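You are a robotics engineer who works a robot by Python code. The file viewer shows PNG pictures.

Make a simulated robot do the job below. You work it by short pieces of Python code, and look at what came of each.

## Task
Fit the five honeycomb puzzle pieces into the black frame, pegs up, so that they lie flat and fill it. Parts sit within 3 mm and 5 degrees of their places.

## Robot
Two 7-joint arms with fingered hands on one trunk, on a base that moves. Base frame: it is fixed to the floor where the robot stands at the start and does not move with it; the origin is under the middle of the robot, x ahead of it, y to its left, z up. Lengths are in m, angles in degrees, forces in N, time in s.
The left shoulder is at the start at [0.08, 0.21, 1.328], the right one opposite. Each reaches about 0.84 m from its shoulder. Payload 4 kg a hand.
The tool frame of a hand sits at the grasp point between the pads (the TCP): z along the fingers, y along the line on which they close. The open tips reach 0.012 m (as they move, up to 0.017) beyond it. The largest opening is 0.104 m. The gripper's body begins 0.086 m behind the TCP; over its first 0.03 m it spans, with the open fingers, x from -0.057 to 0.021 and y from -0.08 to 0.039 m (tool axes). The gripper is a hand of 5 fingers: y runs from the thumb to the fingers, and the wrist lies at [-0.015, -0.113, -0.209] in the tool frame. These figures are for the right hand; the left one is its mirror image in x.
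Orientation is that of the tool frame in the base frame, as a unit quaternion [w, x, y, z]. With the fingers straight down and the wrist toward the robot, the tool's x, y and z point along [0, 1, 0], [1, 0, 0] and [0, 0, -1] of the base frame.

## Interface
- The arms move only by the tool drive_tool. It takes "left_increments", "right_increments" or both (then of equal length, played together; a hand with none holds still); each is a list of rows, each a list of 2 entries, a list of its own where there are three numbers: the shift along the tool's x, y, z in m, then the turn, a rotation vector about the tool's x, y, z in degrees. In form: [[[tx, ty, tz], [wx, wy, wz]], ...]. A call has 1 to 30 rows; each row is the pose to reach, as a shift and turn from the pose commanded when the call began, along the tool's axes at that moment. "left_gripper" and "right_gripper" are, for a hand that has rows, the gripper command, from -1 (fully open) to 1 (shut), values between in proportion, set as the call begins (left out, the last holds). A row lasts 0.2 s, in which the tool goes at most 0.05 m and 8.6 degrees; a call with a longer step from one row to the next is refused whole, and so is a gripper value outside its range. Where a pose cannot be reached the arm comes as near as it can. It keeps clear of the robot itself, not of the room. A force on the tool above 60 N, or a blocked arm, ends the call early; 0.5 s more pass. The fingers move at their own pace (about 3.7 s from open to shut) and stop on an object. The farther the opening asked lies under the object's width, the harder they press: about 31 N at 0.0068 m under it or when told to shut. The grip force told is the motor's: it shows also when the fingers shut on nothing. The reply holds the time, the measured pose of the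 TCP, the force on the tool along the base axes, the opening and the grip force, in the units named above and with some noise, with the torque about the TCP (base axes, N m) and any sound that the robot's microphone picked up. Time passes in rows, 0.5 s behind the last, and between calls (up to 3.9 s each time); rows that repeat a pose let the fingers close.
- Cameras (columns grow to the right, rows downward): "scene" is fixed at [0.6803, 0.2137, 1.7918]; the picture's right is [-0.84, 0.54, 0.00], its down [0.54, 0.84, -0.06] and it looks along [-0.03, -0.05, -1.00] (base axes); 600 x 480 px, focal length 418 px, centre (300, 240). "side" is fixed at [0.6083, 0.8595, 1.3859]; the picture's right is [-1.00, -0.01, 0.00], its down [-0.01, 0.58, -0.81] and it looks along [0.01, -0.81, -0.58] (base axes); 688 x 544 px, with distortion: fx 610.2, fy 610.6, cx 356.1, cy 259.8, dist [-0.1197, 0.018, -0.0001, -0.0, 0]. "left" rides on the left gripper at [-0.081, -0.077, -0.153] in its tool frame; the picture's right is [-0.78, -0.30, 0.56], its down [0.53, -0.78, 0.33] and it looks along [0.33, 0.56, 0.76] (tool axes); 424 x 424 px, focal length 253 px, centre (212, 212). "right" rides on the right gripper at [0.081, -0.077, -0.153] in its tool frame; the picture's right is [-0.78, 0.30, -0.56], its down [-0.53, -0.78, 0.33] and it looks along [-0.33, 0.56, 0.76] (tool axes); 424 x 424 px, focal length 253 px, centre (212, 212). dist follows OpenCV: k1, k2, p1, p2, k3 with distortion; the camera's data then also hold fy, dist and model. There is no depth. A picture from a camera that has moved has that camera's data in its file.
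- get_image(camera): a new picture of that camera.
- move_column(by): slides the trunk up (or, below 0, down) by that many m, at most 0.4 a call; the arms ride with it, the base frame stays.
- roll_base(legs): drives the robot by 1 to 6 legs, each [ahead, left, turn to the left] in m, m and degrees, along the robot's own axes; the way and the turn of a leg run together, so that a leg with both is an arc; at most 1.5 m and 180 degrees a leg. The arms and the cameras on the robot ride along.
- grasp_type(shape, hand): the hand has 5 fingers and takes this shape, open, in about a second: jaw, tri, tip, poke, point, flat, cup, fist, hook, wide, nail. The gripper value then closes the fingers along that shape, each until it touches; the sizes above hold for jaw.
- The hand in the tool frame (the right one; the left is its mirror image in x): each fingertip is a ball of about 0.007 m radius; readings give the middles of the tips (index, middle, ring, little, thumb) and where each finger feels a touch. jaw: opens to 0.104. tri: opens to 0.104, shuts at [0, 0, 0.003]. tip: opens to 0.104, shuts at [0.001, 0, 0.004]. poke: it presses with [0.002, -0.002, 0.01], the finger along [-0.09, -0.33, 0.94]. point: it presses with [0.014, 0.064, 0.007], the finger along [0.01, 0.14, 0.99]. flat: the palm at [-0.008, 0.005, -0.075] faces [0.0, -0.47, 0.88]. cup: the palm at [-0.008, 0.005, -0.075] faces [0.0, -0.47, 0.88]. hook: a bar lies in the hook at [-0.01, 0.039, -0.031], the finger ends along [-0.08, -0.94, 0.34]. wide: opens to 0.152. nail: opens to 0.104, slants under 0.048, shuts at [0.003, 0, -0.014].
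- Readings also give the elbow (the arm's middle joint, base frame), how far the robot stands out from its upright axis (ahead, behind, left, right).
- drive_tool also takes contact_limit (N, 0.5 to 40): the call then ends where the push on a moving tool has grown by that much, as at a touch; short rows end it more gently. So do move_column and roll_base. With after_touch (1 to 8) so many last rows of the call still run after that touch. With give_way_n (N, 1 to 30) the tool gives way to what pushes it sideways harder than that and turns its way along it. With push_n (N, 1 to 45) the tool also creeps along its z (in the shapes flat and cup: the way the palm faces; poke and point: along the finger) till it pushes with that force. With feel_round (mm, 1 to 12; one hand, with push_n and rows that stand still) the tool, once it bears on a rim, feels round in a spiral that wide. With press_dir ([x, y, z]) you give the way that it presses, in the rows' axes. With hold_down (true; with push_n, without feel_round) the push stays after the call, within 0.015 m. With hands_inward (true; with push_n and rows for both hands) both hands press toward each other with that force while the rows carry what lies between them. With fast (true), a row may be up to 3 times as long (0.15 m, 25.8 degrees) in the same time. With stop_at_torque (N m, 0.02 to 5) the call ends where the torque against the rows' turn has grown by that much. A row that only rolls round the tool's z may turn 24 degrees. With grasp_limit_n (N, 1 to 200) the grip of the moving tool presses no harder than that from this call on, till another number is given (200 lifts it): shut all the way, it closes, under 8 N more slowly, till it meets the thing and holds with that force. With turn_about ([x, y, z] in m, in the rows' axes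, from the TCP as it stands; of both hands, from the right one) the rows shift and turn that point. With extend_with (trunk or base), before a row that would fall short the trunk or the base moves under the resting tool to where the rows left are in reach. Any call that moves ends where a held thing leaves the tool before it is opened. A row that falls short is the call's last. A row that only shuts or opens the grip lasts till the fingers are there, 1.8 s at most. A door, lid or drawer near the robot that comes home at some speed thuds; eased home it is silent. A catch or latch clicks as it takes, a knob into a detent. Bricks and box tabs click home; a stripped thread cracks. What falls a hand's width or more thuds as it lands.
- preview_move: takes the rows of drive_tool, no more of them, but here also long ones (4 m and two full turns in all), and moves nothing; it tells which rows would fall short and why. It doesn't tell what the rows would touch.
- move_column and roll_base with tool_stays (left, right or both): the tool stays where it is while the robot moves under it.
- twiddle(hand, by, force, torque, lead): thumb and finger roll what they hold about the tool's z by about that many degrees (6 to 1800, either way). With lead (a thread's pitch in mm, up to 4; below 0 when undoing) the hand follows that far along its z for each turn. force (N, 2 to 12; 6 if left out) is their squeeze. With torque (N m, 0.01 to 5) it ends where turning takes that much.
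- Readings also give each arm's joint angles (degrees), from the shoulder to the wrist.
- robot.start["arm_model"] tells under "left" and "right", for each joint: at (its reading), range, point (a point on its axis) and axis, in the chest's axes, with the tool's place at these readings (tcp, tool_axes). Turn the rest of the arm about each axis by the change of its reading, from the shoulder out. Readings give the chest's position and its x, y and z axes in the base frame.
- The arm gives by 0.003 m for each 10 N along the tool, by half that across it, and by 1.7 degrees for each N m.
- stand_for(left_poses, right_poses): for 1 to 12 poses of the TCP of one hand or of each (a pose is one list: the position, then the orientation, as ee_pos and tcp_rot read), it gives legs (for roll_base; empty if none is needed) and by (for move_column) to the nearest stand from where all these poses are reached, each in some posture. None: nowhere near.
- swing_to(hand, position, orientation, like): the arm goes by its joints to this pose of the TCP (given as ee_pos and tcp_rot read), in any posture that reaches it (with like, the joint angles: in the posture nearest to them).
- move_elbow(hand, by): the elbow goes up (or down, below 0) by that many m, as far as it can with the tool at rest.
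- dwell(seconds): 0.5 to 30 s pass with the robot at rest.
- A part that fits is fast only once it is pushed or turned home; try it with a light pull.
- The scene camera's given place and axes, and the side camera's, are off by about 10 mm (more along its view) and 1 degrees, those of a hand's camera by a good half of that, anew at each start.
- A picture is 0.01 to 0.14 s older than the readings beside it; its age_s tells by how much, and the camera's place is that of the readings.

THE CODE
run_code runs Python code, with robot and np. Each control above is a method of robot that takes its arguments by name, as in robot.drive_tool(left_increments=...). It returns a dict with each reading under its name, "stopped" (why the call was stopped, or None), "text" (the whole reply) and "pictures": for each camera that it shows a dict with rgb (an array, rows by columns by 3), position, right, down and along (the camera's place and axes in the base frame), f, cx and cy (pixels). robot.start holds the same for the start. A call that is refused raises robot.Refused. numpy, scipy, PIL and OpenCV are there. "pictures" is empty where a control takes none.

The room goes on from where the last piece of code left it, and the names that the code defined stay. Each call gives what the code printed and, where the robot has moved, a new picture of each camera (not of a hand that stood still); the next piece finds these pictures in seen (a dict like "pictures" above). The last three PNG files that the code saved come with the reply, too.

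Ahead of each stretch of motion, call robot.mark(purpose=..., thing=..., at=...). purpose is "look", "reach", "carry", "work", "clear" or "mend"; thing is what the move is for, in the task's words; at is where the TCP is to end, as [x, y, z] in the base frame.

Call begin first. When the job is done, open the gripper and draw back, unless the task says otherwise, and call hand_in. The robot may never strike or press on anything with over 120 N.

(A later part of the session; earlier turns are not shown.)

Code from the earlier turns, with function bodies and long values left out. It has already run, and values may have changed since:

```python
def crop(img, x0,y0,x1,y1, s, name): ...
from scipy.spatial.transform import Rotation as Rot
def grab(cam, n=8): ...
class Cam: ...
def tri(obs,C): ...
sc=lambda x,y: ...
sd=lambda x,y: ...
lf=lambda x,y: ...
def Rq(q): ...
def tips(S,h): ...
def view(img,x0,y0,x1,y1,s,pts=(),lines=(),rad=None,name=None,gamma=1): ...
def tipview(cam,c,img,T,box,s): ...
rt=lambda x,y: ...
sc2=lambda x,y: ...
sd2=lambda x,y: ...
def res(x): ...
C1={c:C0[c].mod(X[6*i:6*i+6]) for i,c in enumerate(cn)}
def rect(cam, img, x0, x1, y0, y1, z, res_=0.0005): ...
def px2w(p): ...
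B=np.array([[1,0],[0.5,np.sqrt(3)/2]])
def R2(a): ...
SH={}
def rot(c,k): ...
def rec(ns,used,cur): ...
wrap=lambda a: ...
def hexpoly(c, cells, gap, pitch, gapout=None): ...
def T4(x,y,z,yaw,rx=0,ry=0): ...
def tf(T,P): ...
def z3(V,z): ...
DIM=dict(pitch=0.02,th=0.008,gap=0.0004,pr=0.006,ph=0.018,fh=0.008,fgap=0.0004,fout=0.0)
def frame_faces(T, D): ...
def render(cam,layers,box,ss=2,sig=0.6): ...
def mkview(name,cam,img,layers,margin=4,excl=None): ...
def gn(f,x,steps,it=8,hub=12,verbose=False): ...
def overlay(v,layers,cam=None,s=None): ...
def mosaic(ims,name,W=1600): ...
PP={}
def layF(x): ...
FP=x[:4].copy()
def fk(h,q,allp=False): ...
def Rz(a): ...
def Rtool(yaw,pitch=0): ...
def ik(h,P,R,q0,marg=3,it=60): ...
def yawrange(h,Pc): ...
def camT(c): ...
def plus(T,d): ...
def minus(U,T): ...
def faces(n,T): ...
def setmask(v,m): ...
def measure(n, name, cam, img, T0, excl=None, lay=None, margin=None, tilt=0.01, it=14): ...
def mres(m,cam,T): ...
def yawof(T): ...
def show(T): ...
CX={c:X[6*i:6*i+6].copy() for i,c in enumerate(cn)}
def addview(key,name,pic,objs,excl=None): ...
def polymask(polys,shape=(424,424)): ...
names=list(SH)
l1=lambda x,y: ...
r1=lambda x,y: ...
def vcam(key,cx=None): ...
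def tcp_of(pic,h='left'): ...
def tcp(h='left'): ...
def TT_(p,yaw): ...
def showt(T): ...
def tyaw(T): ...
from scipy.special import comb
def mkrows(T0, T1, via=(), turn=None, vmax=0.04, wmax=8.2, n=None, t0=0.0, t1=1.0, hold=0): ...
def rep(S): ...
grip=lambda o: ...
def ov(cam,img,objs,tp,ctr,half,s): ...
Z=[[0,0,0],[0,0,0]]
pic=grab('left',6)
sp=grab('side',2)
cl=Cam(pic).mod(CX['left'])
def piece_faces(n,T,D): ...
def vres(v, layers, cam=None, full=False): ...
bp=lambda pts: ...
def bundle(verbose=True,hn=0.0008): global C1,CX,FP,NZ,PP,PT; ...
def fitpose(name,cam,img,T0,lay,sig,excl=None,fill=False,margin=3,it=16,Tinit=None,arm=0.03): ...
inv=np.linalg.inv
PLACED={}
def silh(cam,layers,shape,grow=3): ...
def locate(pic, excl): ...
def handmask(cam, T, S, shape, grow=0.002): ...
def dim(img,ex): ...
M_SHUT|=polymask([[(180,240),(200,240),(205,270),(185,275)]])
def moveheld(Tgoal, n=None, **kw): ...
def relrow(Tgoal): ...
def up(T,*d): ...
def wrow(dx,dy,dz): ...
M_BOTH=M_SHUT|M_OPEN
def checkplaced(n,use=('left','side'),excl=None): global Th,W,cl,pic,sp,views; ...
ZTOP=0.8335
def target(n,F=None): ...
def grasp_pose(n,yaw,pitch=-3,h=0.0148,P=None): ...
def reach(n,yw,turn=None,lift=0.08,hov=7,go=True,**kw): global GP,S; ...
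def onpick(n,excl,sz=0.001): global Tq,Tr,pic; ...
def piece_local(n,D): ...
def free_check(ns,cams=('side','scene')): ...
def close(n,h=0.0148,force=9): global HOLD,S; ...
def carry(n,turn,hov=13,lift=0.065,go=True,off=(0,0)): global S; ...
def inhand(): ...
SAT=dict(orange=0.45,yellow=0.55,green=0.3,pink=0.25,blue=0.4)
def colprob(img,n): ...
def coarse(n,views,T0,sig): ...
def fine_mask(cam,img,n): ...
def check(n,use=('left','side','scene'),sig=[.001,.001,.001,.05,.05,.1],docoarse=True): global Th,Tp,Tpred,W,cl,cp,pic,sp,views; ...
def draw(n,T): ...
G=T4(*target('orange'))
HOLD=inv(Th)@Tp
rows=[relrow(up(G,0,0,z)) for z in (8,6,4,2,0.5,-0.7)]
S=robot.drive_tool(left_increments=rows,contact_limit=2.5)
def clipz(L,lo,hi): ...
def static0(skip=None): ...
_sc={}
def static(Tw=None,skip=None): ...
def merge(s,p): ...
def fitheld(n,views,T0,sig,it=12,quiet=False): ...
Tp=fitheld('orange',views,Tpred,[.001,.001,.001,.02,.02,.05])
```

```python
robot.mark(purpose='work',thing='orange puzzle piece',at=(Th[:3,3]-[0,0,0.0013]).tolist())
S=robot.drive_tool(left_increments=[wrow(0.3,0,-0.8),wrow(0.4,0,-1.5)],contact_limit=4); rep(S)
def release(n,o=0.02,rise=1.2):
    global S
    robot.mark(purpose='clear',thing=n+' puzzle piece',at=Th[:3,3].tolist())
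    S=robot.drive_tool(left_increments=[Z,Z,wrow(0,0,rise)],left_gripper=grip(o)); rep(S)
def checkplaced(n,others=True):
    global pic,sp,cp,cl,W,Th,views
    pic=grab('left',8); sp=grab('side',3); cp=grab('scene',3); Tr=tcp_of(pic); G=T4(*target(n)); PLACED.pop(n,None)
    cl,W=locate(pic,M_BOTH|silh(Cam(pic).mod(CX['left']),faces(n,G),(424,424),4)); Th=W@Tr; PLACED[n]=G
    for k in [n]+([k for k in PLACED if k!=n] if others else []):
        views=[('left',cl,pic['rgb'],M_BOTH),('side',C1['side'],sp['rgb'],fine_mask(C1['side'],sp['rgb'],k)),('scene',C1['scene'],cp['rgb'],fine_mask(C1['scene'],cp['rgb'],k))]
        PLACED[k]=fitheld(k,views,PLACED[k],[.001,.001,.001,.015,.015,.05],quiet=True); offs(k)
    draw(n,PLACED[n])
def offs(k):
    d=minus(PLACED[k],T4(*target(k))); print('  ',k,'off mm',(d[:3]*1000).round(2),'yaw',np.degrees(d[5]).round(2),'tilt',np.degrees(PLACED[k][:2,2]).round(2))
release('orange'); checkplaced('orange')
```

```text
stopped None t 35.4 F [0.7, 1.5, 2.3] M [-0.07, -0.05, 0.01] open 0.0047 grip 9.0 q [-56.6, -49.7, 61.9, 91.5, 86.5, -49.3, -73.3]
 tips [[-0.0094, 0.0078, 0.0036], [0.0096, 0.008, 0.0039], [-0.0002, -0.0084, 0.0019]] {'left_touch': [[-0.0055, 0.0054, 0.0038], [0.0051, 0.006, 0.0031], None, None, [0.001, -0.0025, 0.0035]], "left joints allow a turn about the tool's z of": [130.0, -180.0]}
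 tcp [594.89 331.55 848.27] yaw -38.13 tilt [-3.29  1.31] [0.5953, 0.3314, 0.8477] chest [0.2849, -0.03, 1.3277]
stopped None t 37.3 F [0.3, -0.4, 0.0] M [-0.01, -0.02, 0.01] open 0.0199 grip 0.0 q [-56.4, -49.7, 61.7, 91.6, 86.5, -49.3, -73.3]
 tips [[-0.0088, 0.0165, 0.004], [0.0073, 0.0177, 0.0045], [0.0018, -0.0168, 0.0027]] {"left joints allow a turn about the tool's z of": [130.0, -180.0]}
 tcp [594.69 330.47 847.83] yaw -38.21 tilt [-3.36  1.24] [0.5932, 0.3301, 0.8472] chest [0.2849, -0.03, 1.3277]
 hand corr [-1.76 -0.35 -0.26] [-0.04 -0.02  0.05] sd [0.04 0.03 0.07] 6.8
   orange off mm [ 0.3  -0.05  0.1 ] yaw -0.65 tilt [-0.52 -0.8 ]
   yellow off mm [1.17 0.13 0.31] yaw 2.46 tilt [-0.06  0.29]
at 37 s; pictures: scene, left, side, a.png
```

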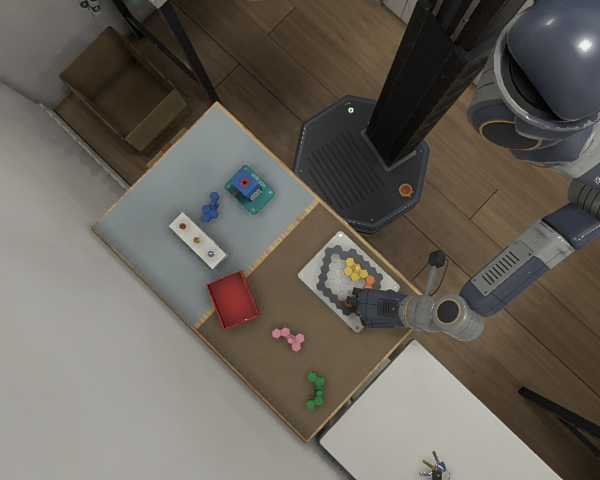

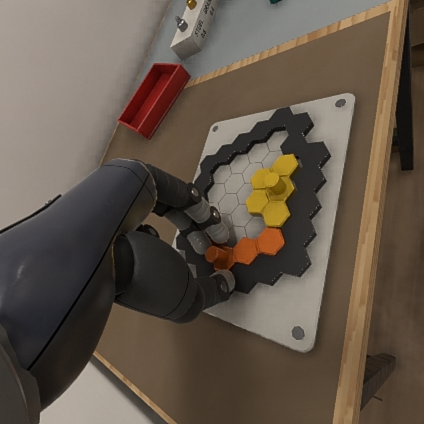

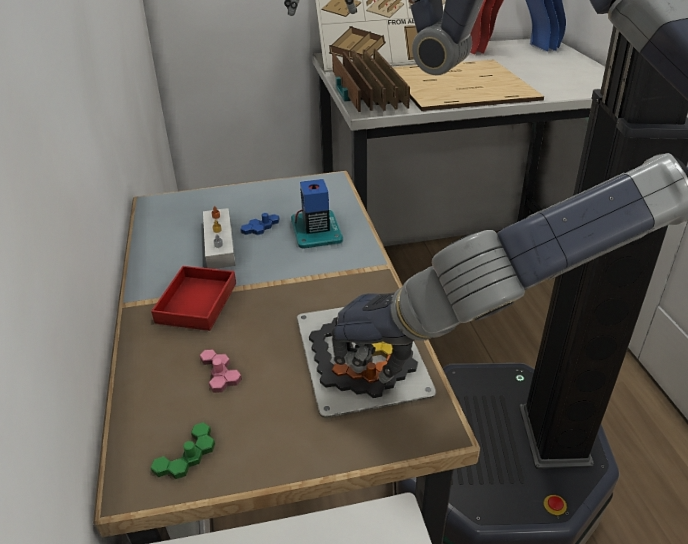

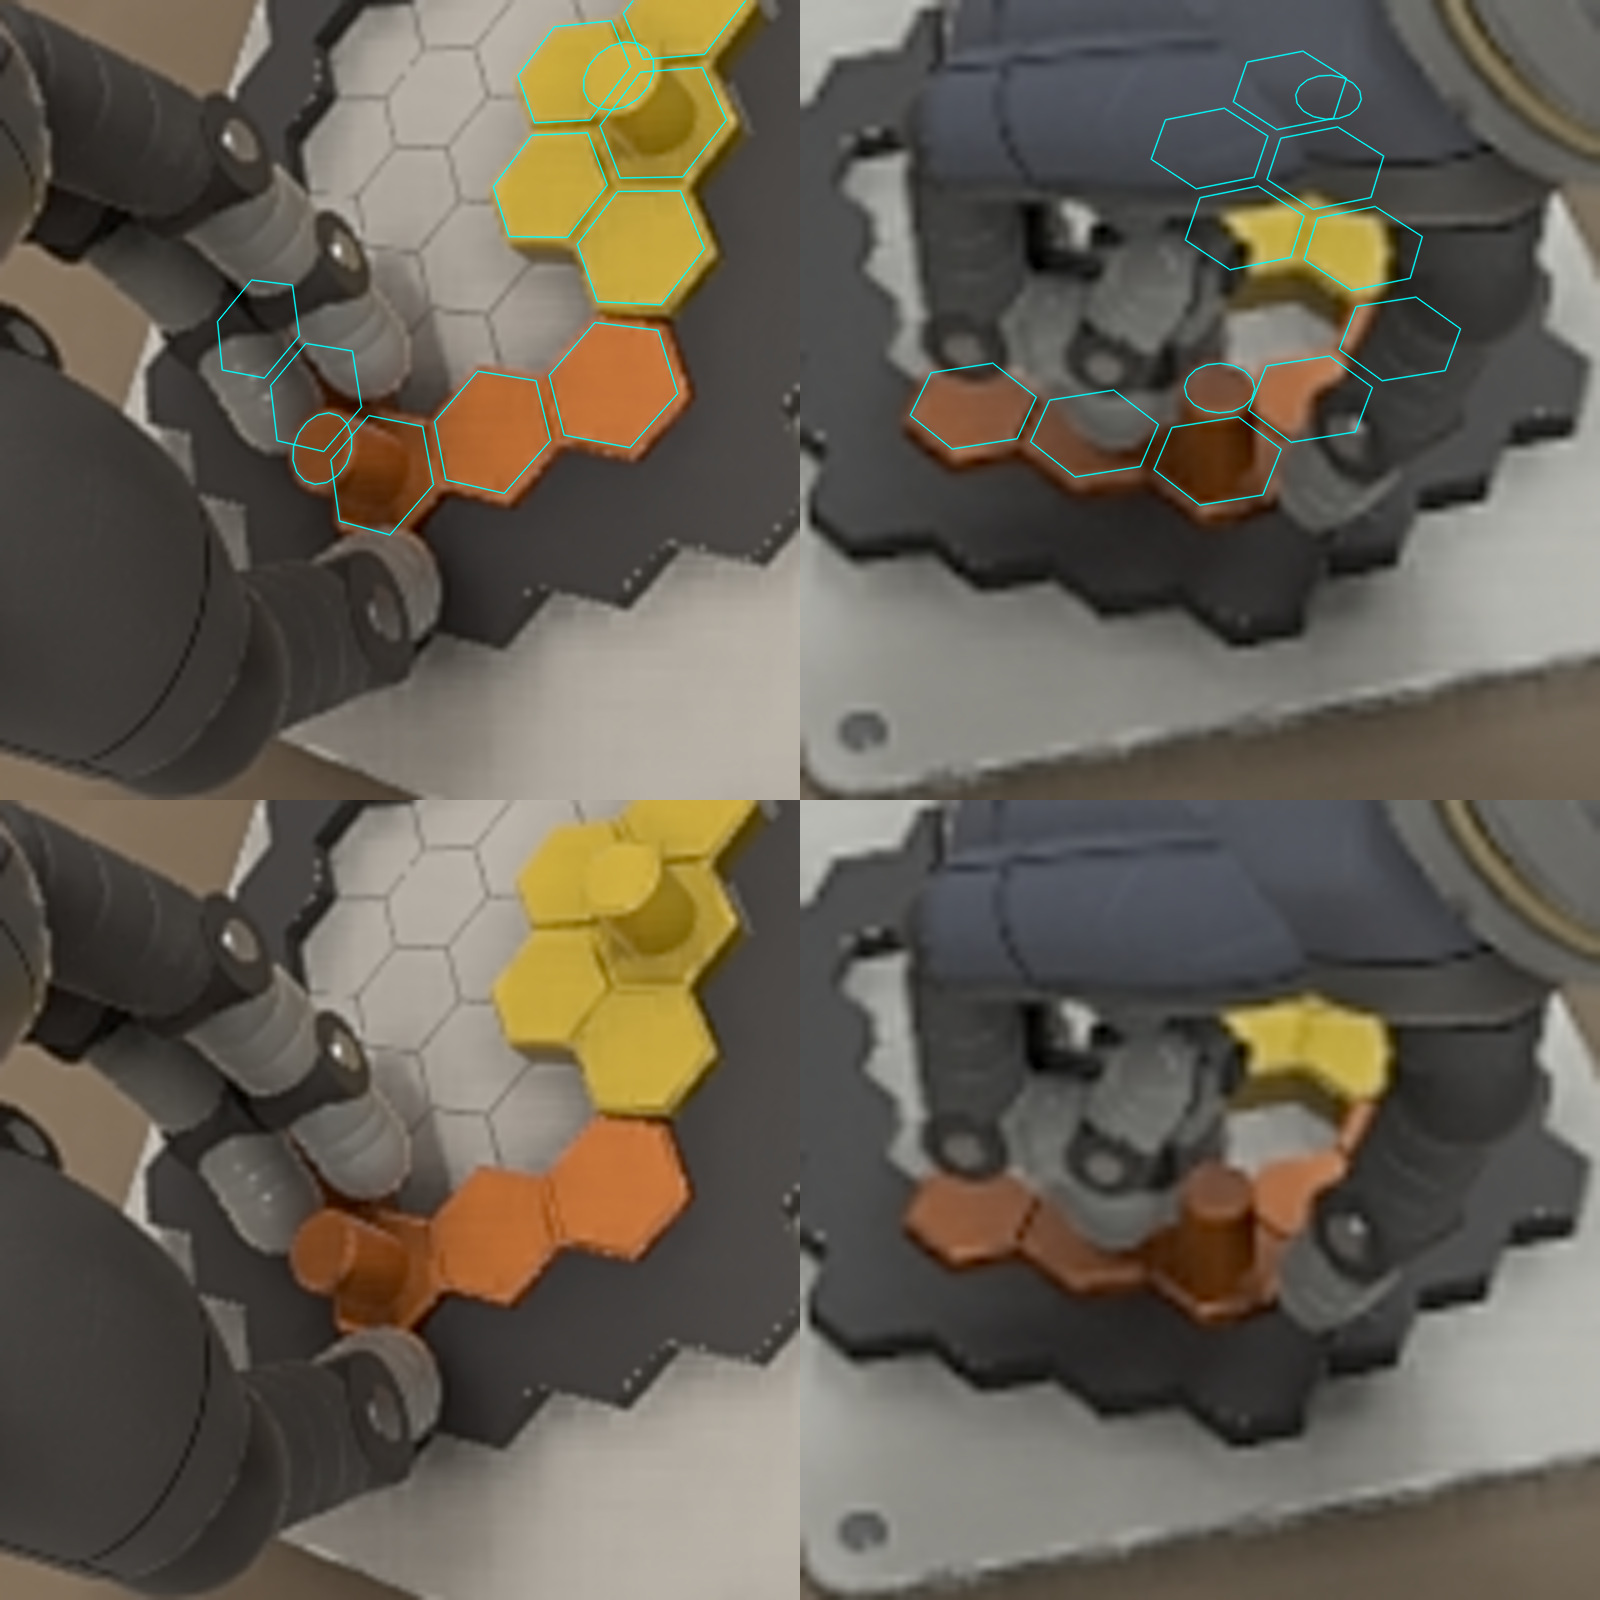

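```python
def hand_spheres(op=0.026):
    o=op/2+0.007
    ch=[([[-0.009,o,0.004],[-0.009,o+0.016,-0.007],[-0.008,o+0.03,-0.03],[-0.010,0.028,-0.085]],0.008),([[0.009,o,0.004],[0.009,o+0.017,-0.005],[0.009,o+0.035,-0.03],[0.010,0.03,-0.085]],0.008),
        ([[0,-o,0.003],[0,-o-0.013,-0.012],[-0.003,-o-0.022,-0.05]],0.0095),([[-0.003,-o-0.022,-0.05],[-0.005,-0.03,-0.1]],0.018),
        ([[0.024,-0.007,-0.051],[0.026,0.0,-0.035],[0.028,0.026,-0.03],[0.03,0.028,-0.085]],0.009),([[0.037,-0.008,-0.057],[0.04,-0.003,-0.042],[0.045,0.018,-0.04],[0.048,0.02,-0.085]],0.009),
        ([[0.0,0.015,-0.095],[0.0,-0.06,-0.15]],0.027),([[0.035,0.015,-0.095],[0.03,-0.06,-0.15]],0.027),([[0.015,-0.06,-0.15],[0.015,-0.113,-0.209]],0.045),([[-0.081,-0.077,-0.153],[-0.09,-0.092,-0.173]],0.028)]
    P=[];Rr=[]
    for pts,r in ch:
        pts=np.array(pts,float)
        for a,b in zip(pts[:-1],pts[1:]):
            for s_ in np.linspace(0,1,6): P.append(a+(b-a)*s_); Rr.append(r)
    return np.array(P),np.array(Rr)
BOX={'tower':([0.6837,-0.021],[0.023,0.028],13.3,0.907),'wire':([0.712,-0.030],[0.008,0.006],13.3,0.885),'block':([0.8443,0.0168],[0.022,0.071],13.3,0.846),'nozzles':([0.8443,0.0168],[0.008,0.055],13.3,0.87),
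     'tray':([0.8485,0.1724],[0.043,0.055],-10,0.844),'wall':([1.012,0.2],[0.05,2],13.3,3)}
def clearance(T0,rows,held=None,skip=()):
    P,Rr=hand_spheres(0.004 if held else 0.026); out={}
    if held: P=np.vstack([P,tf(HOLD,z3(np.array(SH[held])@B*0.02,-0.002))]); Rr=np.r_[Rr,[0.012]*5]
    rs=np.array([[0]*6]+[r[0]+r[1] for r in rows]); u=np.linspace(0,len(rows),len(rows)*4+1); rs=np.stack([np.interp(u,np.arange(len(rs)),rs[:,j]) for j in range(6)],1)
    pegs={k:(PLACED[k][:3,3] if k in PLACED else PP[k][:3]) for k in names if k!=held and k not in skip}
    for r in rs:
        D=np.eye(4); D[:3,3]=r[:3]; D[:3,:3]=Rot.from_rotvec(r[3:],degrees=True).as_matrix(); Q=tf(T0@D,P)
        for k,(c,h,a,zt) in BOX.items():
            q=np.c_[np.abs((Q[:,:2]-c)@R2(np.radians(a)))-h,Q[:,2]-zt]; out[k]=min(out.get(k,9),(np.linalg.norm(np.maximum(q,0),axis=1)-Rr).min())
        for k,p in pegs.items():
            q=np.c_[np.linalg.norm(Q[:,:2]-p[:2],axis=1)-0.006,Q[:,2]-p[2]-0.016]; out[k]=min(out.get(k,9),(np.linalg.norm(np.maximum(q,0),axis=1)-Rr).min())
    return {k:int(round(v*1000)) for k,v in out.items() if v<0.06}
T0=tcp(); GP=grasp_pose('blue',66); T1=up(GP,0,0,8); a=T0[:3,3]; b=T1[:3,3]; ez=np.array([0,0,1.])
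rows=mkrows(T0,T1,via=[a+ez*0.035,a+ez*0.07,a+ez*0.09,b+[0.03,0.05,0.14],b+ez*0.11,b+ez*0.07,b+ez*0.03],turn=104,t0=0.1,t1=0.8,vmax=0.034)
print(len(rows),clearance(T0,rows)); print(robot.preview_move(left_increments=rows)['text'])
```

```text
20 {'tower': 15, 'wire': 7, 'block': 26, 'nozzles': 33, 'yellow': 40, 'orange': 6, 'blue': 6}
every row is in reach
left fingertips at the last pose, as now bent (base frame): [[0.788, -0.027, 0.847], [0.773, -0.019, 0.848], [0.746, -0.037, 0.905], [0.735, -0.035, 0.912], [0.765, -0.053, 0.847]]
at 37 s; pictures: scene, side
```

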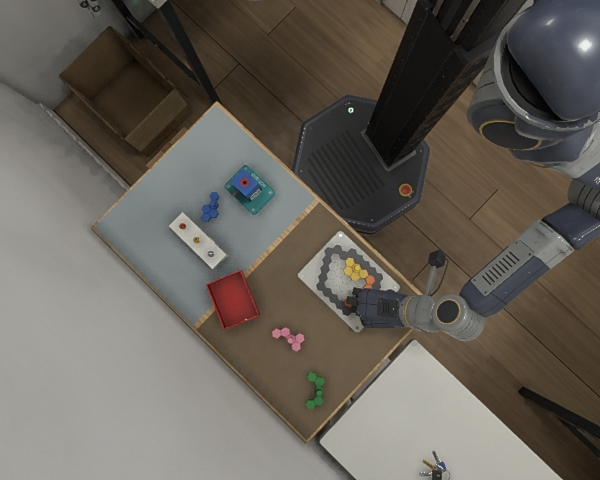

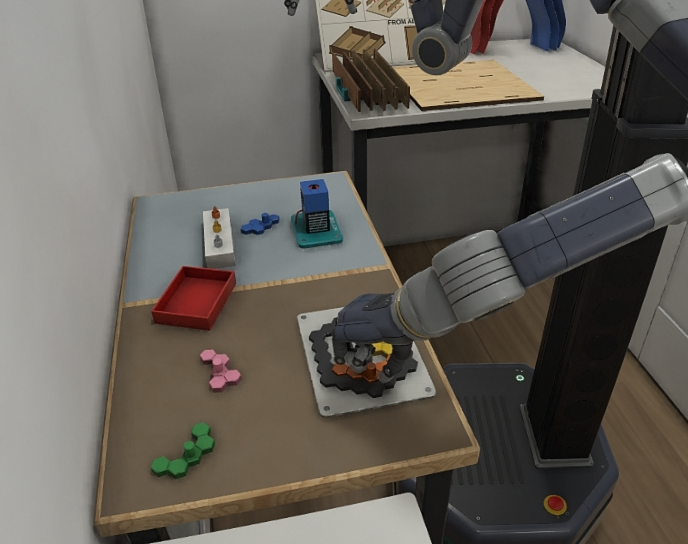

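```python
BOX['wire']=([0.712,-0.030],[0.008,0.006],13.3,0.862)
def path(T0,T1,via,turn,pre=(0.005,0.014),post=(0.018,0.006),**kw):
    A0=up(T0,0,0,pre[-1]*1000); B0=up(T1,0,0,post[0]*1000)
    cp=np.array([A0[:3,3],*via,B0[:3,3]]); k=len(cp)-1; u=np.linspace(0,1,600); t0=kw.get('t0',0.08); t1=kw.get('t1',0.88); vmax=kw.get('vmax',0.032)
    Pz=sum(comb(k,i)*((u**i*(1-u)**(k-i))[:,None])*cp[i] for i in range(k+1))
    dy=turn+wrap(tyaw(T1)-tyaw(T0)-turn); rest=Rot.from_matrix((Rz(dy)@T0[:3,:3]).T@T1[:3,:3]).as_rotvec(); a=np.clip((u-t0)/(t1-t0),0,1); a=a*a*(3-2*a)
    ds=np.linalg.norm(np.diff(Pz,axis=0),axis=1); s_=np.cumsum(ds); v=np.minimum(vmax,0.011+0.45*np.minimum(s_,s_[-1]-s_))
    c=np.r_[0,np.cumsum(((ds/v)**6+(np.diff(a)*np.hypot(dy,np.degrees(np.linalg.norm(rest)))/kw.get('wmax',8.3))**6)**(1/6))]
    N=int(np.ceil(c[-1])); rows=[[(T0[:3,:3].T@[0,0,h]).tolist(),[0,0,0]] for h in pre]
    for ui in np.interp(np.arange(1,N+1)/N*c[-1],c,u):
        p=np.array([np.interp(ui,u,Pz[:,j]) for j in range(3)]); ai=np.interp(ui,u,a)
        rv=Rot.from_matrix(T0[:3,:3].T@Rz(dy*ai)@T0[:3,:3]@Rot.from_rotvec(rest*ai).as_matrix()).as_rotvec(degrees=True)
        if np.linalg.norm(rv-rows[-1][1])>180: rv=rv*(1-360/np.linalg.norm(rv))
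        rows.append([(T0[:3,:3].T@(p-T0[:3,3])).tolist(),rv.tolist()])
    for h in list(post[1:])+[0]: rows.append([(T0[:3,:3].T@(T1[:3,3]+[0,0,h]-T0[:3,3])).tolist(),rows[-1][1]])
    return rows
T0=tcp(); rows=path(T0,T1,[a+ez*0.05,a+ez*0.08,b+[0.03,0.05,0.14],b+ez*0.11,b+ez*0.06],104,t1=0.85,vmax=0.036)
pv=robot.preview_move(left_increments=rows)['text']; cl_=clearance(T0,rows); print(len(rows),cl_,pv.split('\n')[0])
if pv.startswith('every row') and cl_['tower']>=14:
    robot.mark(purpose='reach',thing='blue puzzle piece',at=GP[:3,3].tolist())
    S=robot.drive_tool(left_increments=rows,left_gripper=grip(0.026)); rep(S); print(' want',showt(T1))
    onpick('blue',M_BOTH); free_check(['yellow','orange'])
```

```text
22 {'tower': 15, 'wire': 25, 'block': 26, 'nozzles': 33, 'yellow': 40, 'orange': 6, 'blue': 6} every row is in reach
stopped None t 42.1 F [0.1, 0.5, -0.3] M [-0.02, -0.02, 0.0] open 0.0268 grip 0.2 q [-55.4, 41.9, 31.5, 41.1, -59.7, -89.1, 105.2]
 tips [[-0.0082, 0.0205, 0.004], [0.0082, 0.0199, 0.0043], [-0.0001, -0.0205, 0.0032]] {"left joints allow a turn about the tool's z of": [210.0, -30.0]}
 tcp [774.13 -40.27 851.66] yaw 66.36 tilt [-0.67 -2.82] [0.7741, -0.04, 0.8499] chest [0.2868, -0.0312, 1.3268]
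 want [772.71 -37.87 851.15] yaw 66.00 tilt [-1.22 -2.74]
 seen [771.01 -38.78 829.71] yaw -3.79 tilt [-0.02 -0.05] [0.09 0.25 0.39] 3.7 known [772.47 -36.7  828.38] yaw -3.97 tilt [0. 0.] in tool [ 3.26 -0.98 21.95]
 fit yellow ['side', 'scene'] [577.31 264.41 834.  ] yaw 106.26 tilt [-0.3   0.44] sd [0.07 0.11 0.13] [0.21 0.29 0.19] 6.8 it 11
   yellow off [1.39 0.59 0.5 ] [-0.45 -0.29  2.91]
 fit orange ['side', 'scene'] [595.94 330.26 833.93] yaw -137.38 tilt [-0.16  0.05] sd [0.06 0.09 0.11] [0.21 0.14 0.11] 5.1 it 5
   orange off [0.18 0.06 0.43] [-0.05 -0.16 -0.73]
at 42 s; pictures: scene, left, side, a.png
```

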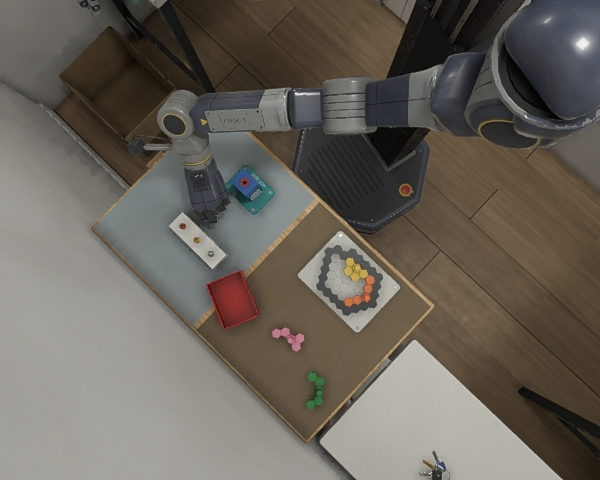

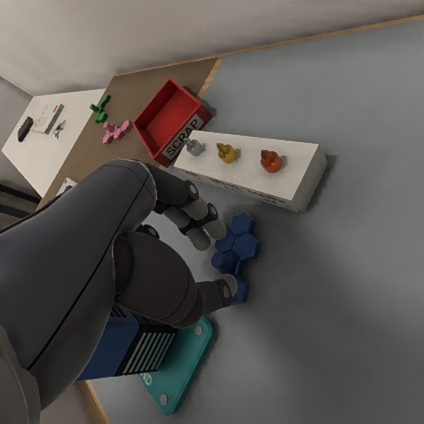

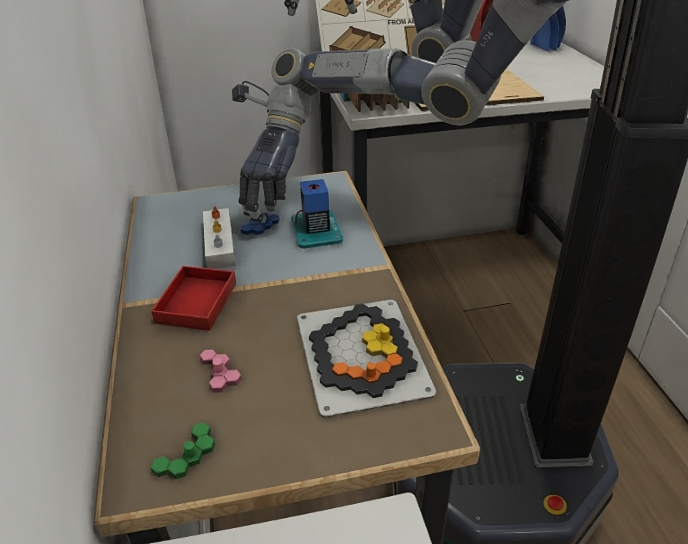

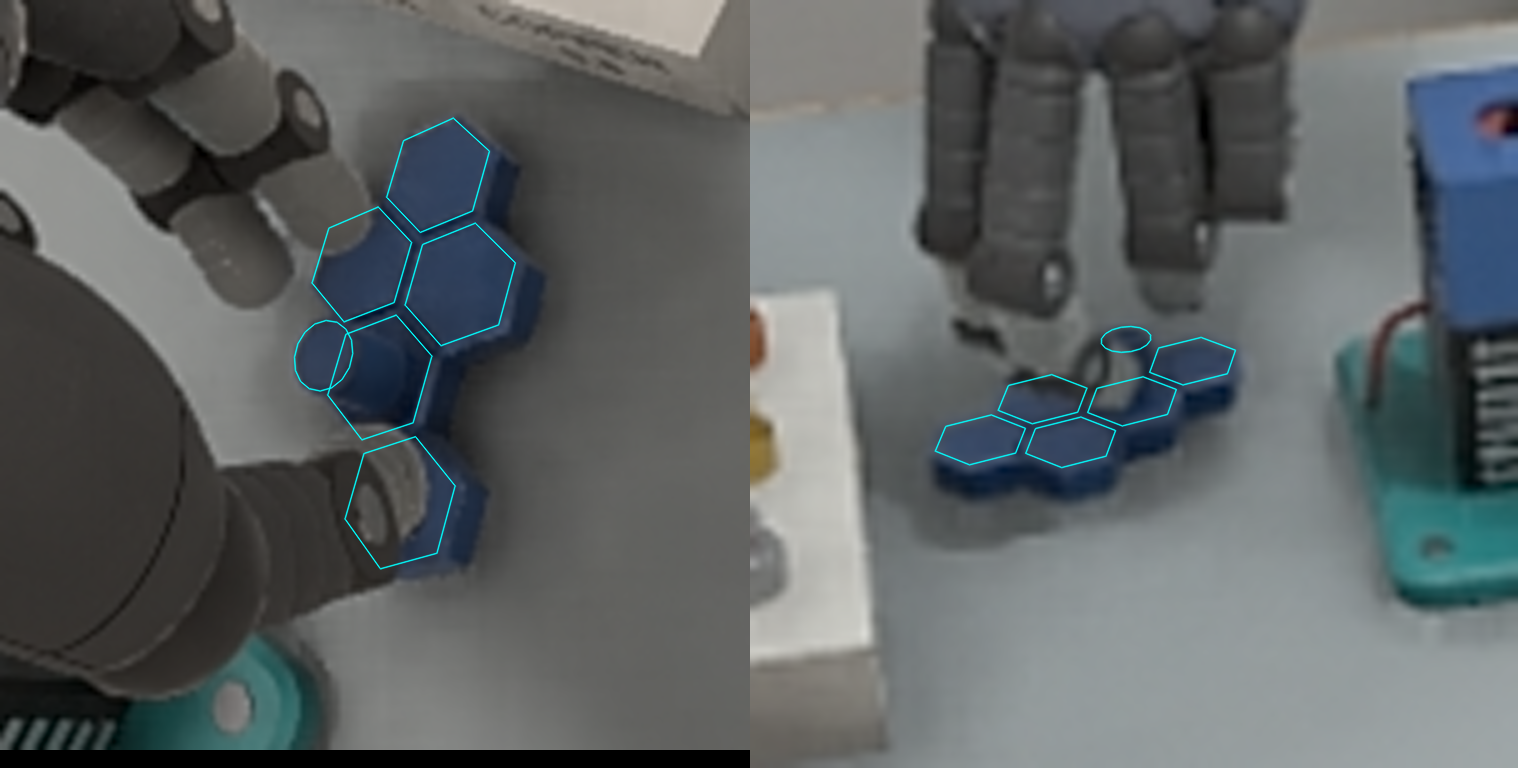

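```python
def close(n,h=0.0151,force=9,nr=7):
    global S,HOLD
    d=(inv(Tr)@Tq)[:3,3]-[0.0007,0.0008,h]
    rows=[[(d*[0.9,0.9,0.7]).tolist(),[0,0,0]]]+[[d.tolist(),[0,0,0]]]*(nr-1)
    S=robot.drive_tool(left_increments=rows,left_gripper=1,grasp_limit_n=force); rep(S)
    onpick(n,M_SHUT); HOLD=inv(Tr)@Tq
close('blue')
```

```text
stopped None t 43.9 F [0.8, 0.2, 0.1] M [0.05, -0.01, 0.0] open 0.0021 grip 6.4 q [-55.5, 41.7, 31.4, 40.1, -59.6, -88.5, 106.3]
 tips [[-0.0099, 0.0112, 0.0037], [0.0093, 0.002, 0.0031], [0.001, -0.0084, 0.0034]] {'left_mean force': [0.2, 0.04, 0.36], 'left_touch': [[-0.0075, 0.0075, 0.0035], [0.0037, 0.0013, 0.0015], None, None, [0.0001, -0.0016, 0.0029]], 'right_mean force': [0.01, 0.18, -0.01], "left joints allow a turn about the tool's z of": [210.0, -30.0]}
 tcp [771.57 -40.03 845.09] yaw 66.24 tilt [-0.71 -2.8 ] [0.7705, -0.0412, 0.8452] chest [0.2867, -0.0312, 1.3268]
 seen [771.63 -35.64 827.43] yaw -7.30 tilt [0.05 0.03] [0.12 0.31 0.41] 6.2 known [772.47 -36.7  828.38] yaw -3.97 tilt [0. 0.] in tool [ 1.57  3.16 17.85]
at 44 s; pictures: scene, left, side, a.png
```

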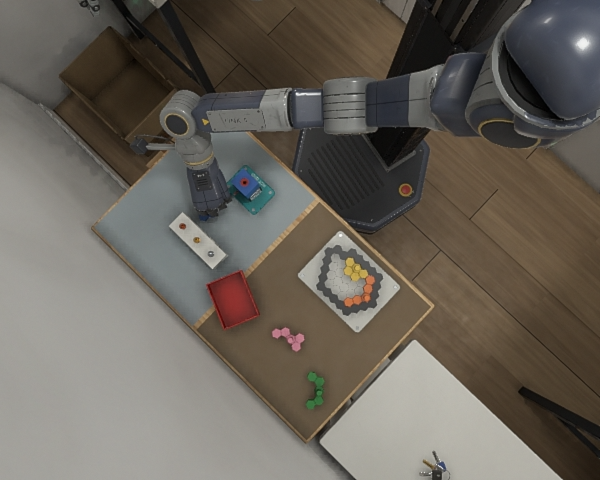

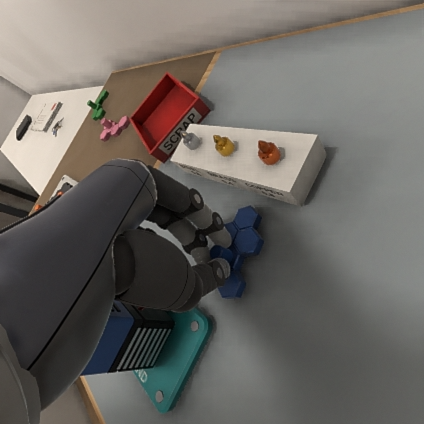

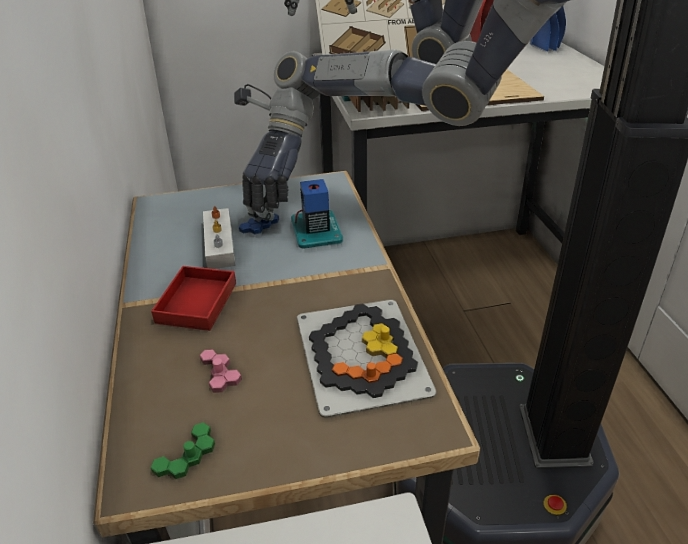

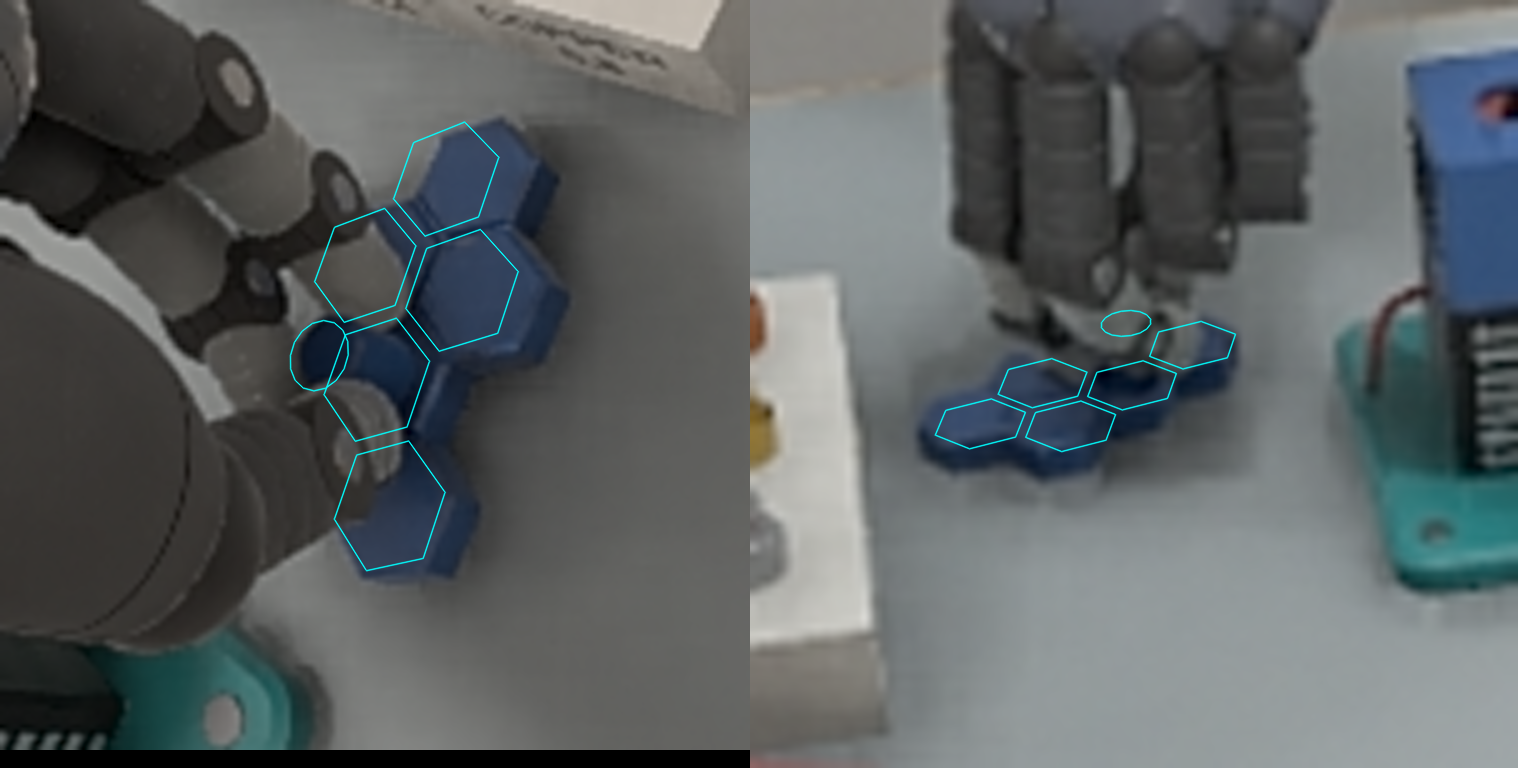

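```python
SAT['blue']=0.3
def onpick(n,excl,sz=0.001,T0=None):
    global pic,Tq,Tr
    pic=grab('left',8); Tr=tcp_of(pic); c=Cam(pic).mod(CX['left']); sp=grab('side',2)
    T0=up(T4(*PP[n]),0,0,0.7) if T0 is None else T0
    Ti=coarse(n,[('left',c,pic['rgb'],excl)],T0,[.003,.003,.0002,.001,.001,.5])
    m=fitpose('left',c,pic['rgb'],T0,lambda T:faces(n,T),[.003,.003,sz,.003,.003,.5],excl,Tinit=Ti); Tq=m['T']
    print(' seen',show(Tq),(m['sd'][:3]*1000).round(2),round(m['rms'],1),'known',show(T4(*PP[n])),'in tool',((inv(Tr)@Tq)[:3,3]*1000).round(2))
    mosaic([ov(c,pic['rgb'],[(n,Tq)],None,Tq[:3,3],75,5),ov(c,pic['rgb']*1.5,[],None,Tq[:3,3],48,8)],'a.png')
onpick('blue',M_SHUT)
```

```text
coarse [772.54 -35.69 827.96] yaw -12.45 tilt [0.12 0.05]
 seen [773.62 -38.16 829.91] yaw -12.95 tilt [-0.07  0.05] [0.07 0.2  0.29] 4.4 known [772.47 -36.7  828.38] yaw -3.97 tilt [0. 0.] in tool [-1.25  1.78 15.28]
at 44 s; pictures: a.png
```

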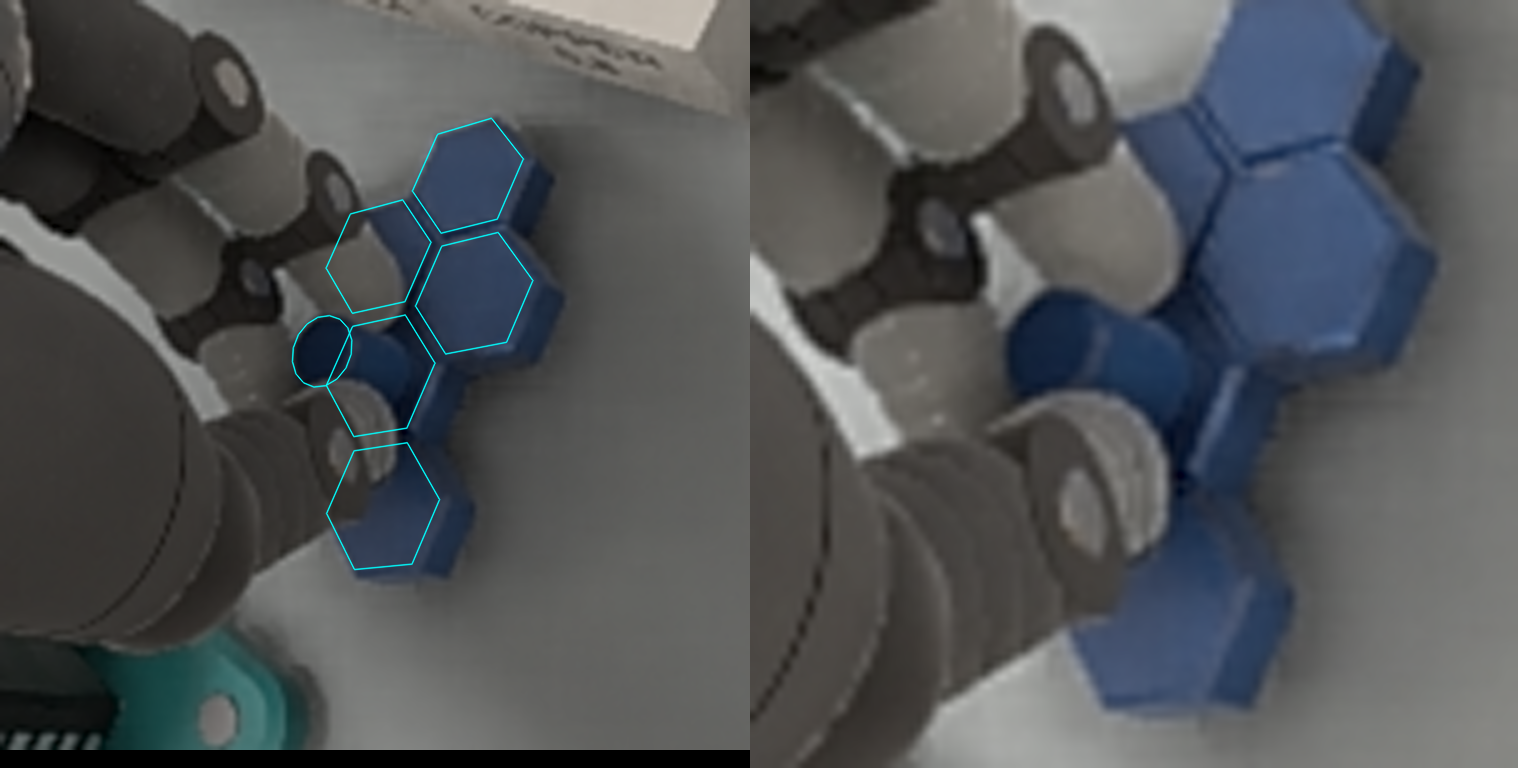

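```python
robot.mark(purpose='mend',thing='blue puzzle piece',at=(Tq[:3,3]+[0,0,0.015]).tolist())
d=(inv(Tr)@Tq)[:3,3]-[0.0007,0.0010,0.0151]
S=robot.drive_tool(left_increments=[Z,Z,[d.tolist(),[0,0,0]]],left_gripper=grip(0.016)); rep(S)
onpick('blue',M_BOTH,T0=Tq)
```

```text
stopped None t 45.8 F [1.0, -0.3, 0.0] M [-0.02, 0.0, 0.01] open 0.0139 grip 0.1 q [-55.0, 42.0, 31.3, 39.4, -59.7, -88.1, 106.4]
 tips [[-0.009, 0.0145, 0.0042], [0.0088, 0.0144, 0.0035], [-0.0001, -0.016, 0.0035]] {"left joints allow a turn about the tool's z of": [210.0, -30.0]}
 tcp [774.12 -38.86 843.85] yaw 66.25 tilt [-0.74 -2.79] [0.7737, -0.0383, 0.8426] chest [0.2869, -0.0312, 1.3268]
 coarse [772.93 -36.68 829.17] yaw -11.86 tilt [0.01 0.09]
 seen [774.35 -39.07 830.16] yaw -11.26 tilt [-0.04 -0.01] [0.08 0.33 0.48] 3.4 known [772.47 -36.7  828.38] yaw -3.97 tilt [0. 0.] in tool [-0.39 -0.78 13.67]
at 46 s; pictures: scene, left, side, a.png
```

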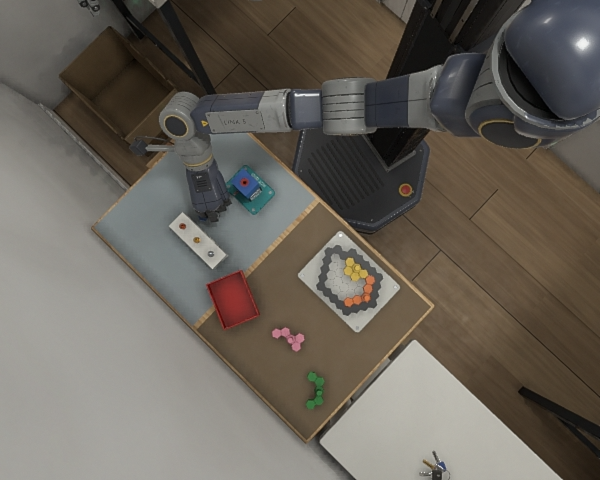

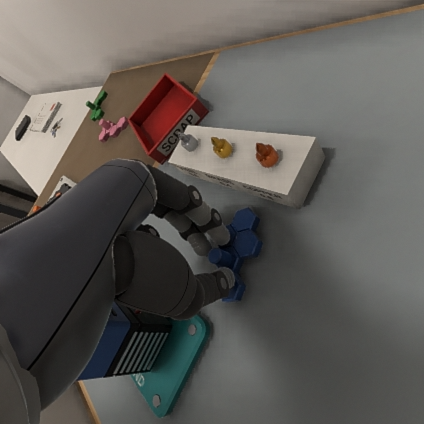

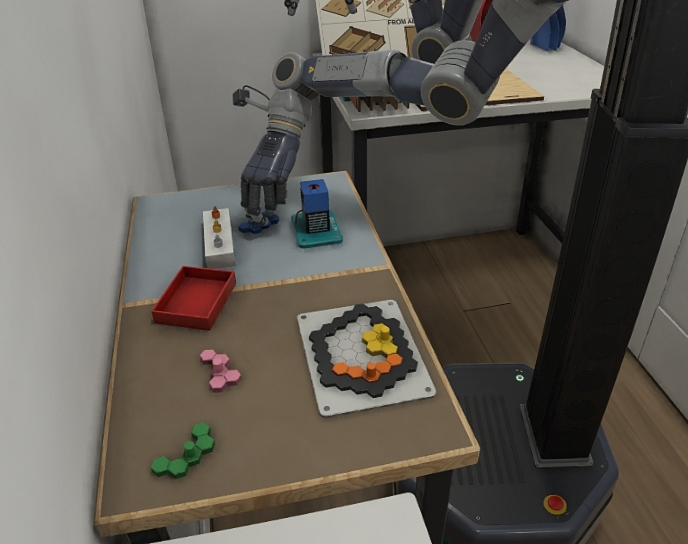

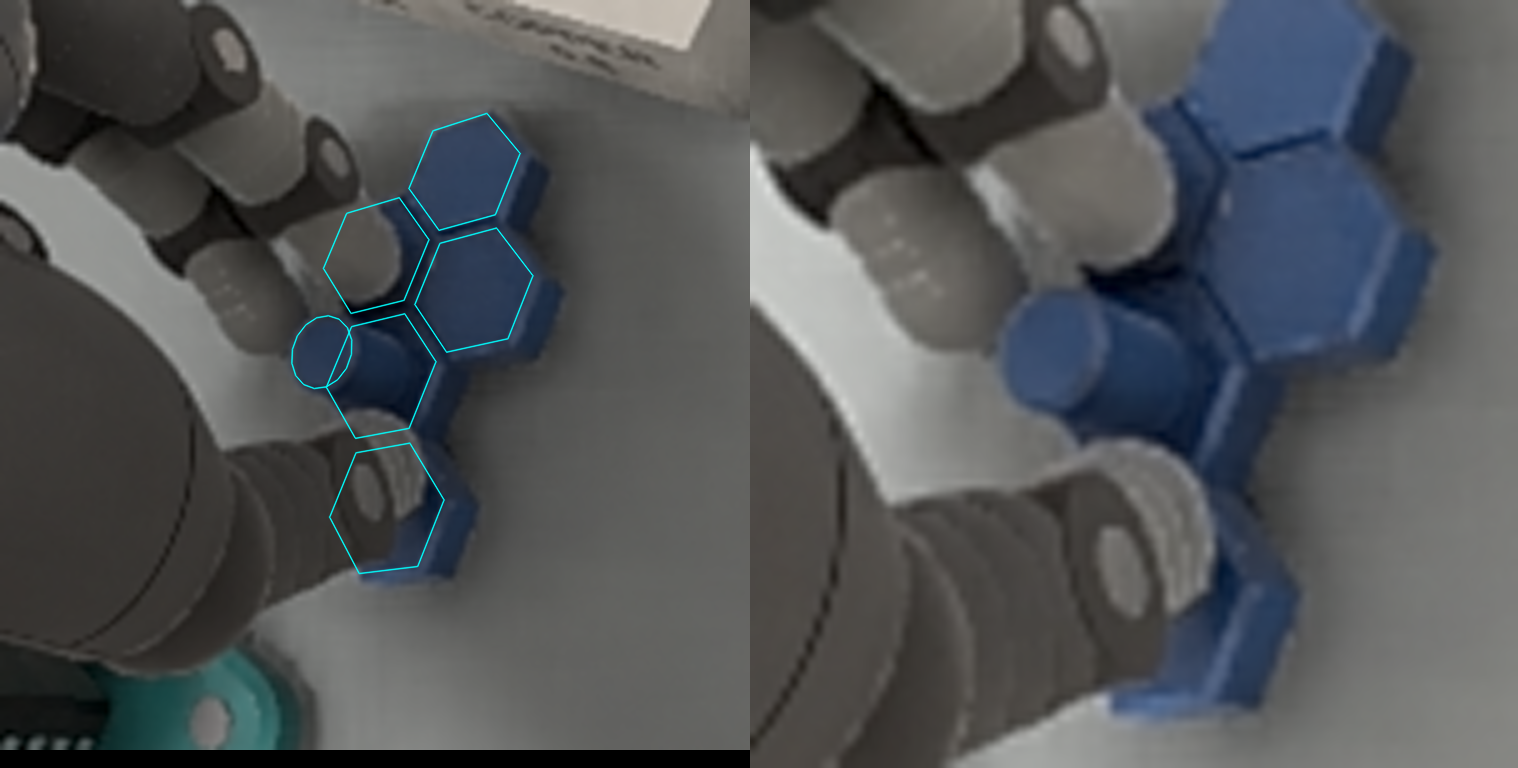

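```python
d=[-0.0008,-0.0010,-0.0005]
S=robot.drive_tool(left_increments=[[d,[0,0,0]]]*5,left_gripper=1,grasp_limit_n=9); rep(S)
onpick('blue',M_SHUT,T0=Tq); HOLD=inv(Tr)@Tq
```

```text
stopped None t 47.3 F [-0.1, -0.5, 0.3] M [-0.01, -0.01, 0.01] open 0.0 grip 6.1 q [-54.9, 42.2, 31.3, 39.2, -59.7, -88.1, 106.4]
 tips [[-0.0098, 0.0068, 0.0052], [0.0084, 0.0088, 0.0034], [0.0009, -0.0089, 0.0037]] {'left_mean force': [0.03, 0.03, 0.39], 'left_touch': [[-0.0047, 0.006, 0.0049], [0.0033, 0.0067, 0.0052], None, None, [0.0002, -0.003, 0.0045]], 'right_mean force': [0.13, -0.02, 0.02], "left joints allow a turn about the tool's z of": [210.0, -30.0]}
 tcp [774.67 -40.33 844.87] yaw 66.23 tilt [-0.67 -2.72] [0.7729, -0.0406, 0.8441] chest [0.2867, -0.0312, 1.3268]
 coarse [773.14 -35.5  829.  ] yaw -14.57 tilt [0.06 0.03]
 seen [774.36 -37.71 829.21] yaw -13.99 tilt [ 0.04 -0.03] [0.08 0.2  0.32] 3.9 known [772.47 -36.7  828.38] yaw -3.97 tilt [0. 0.] in tool [ 1.21  1.52 15.76]
at 47 s; pictures: scene, left, side, a.png
```

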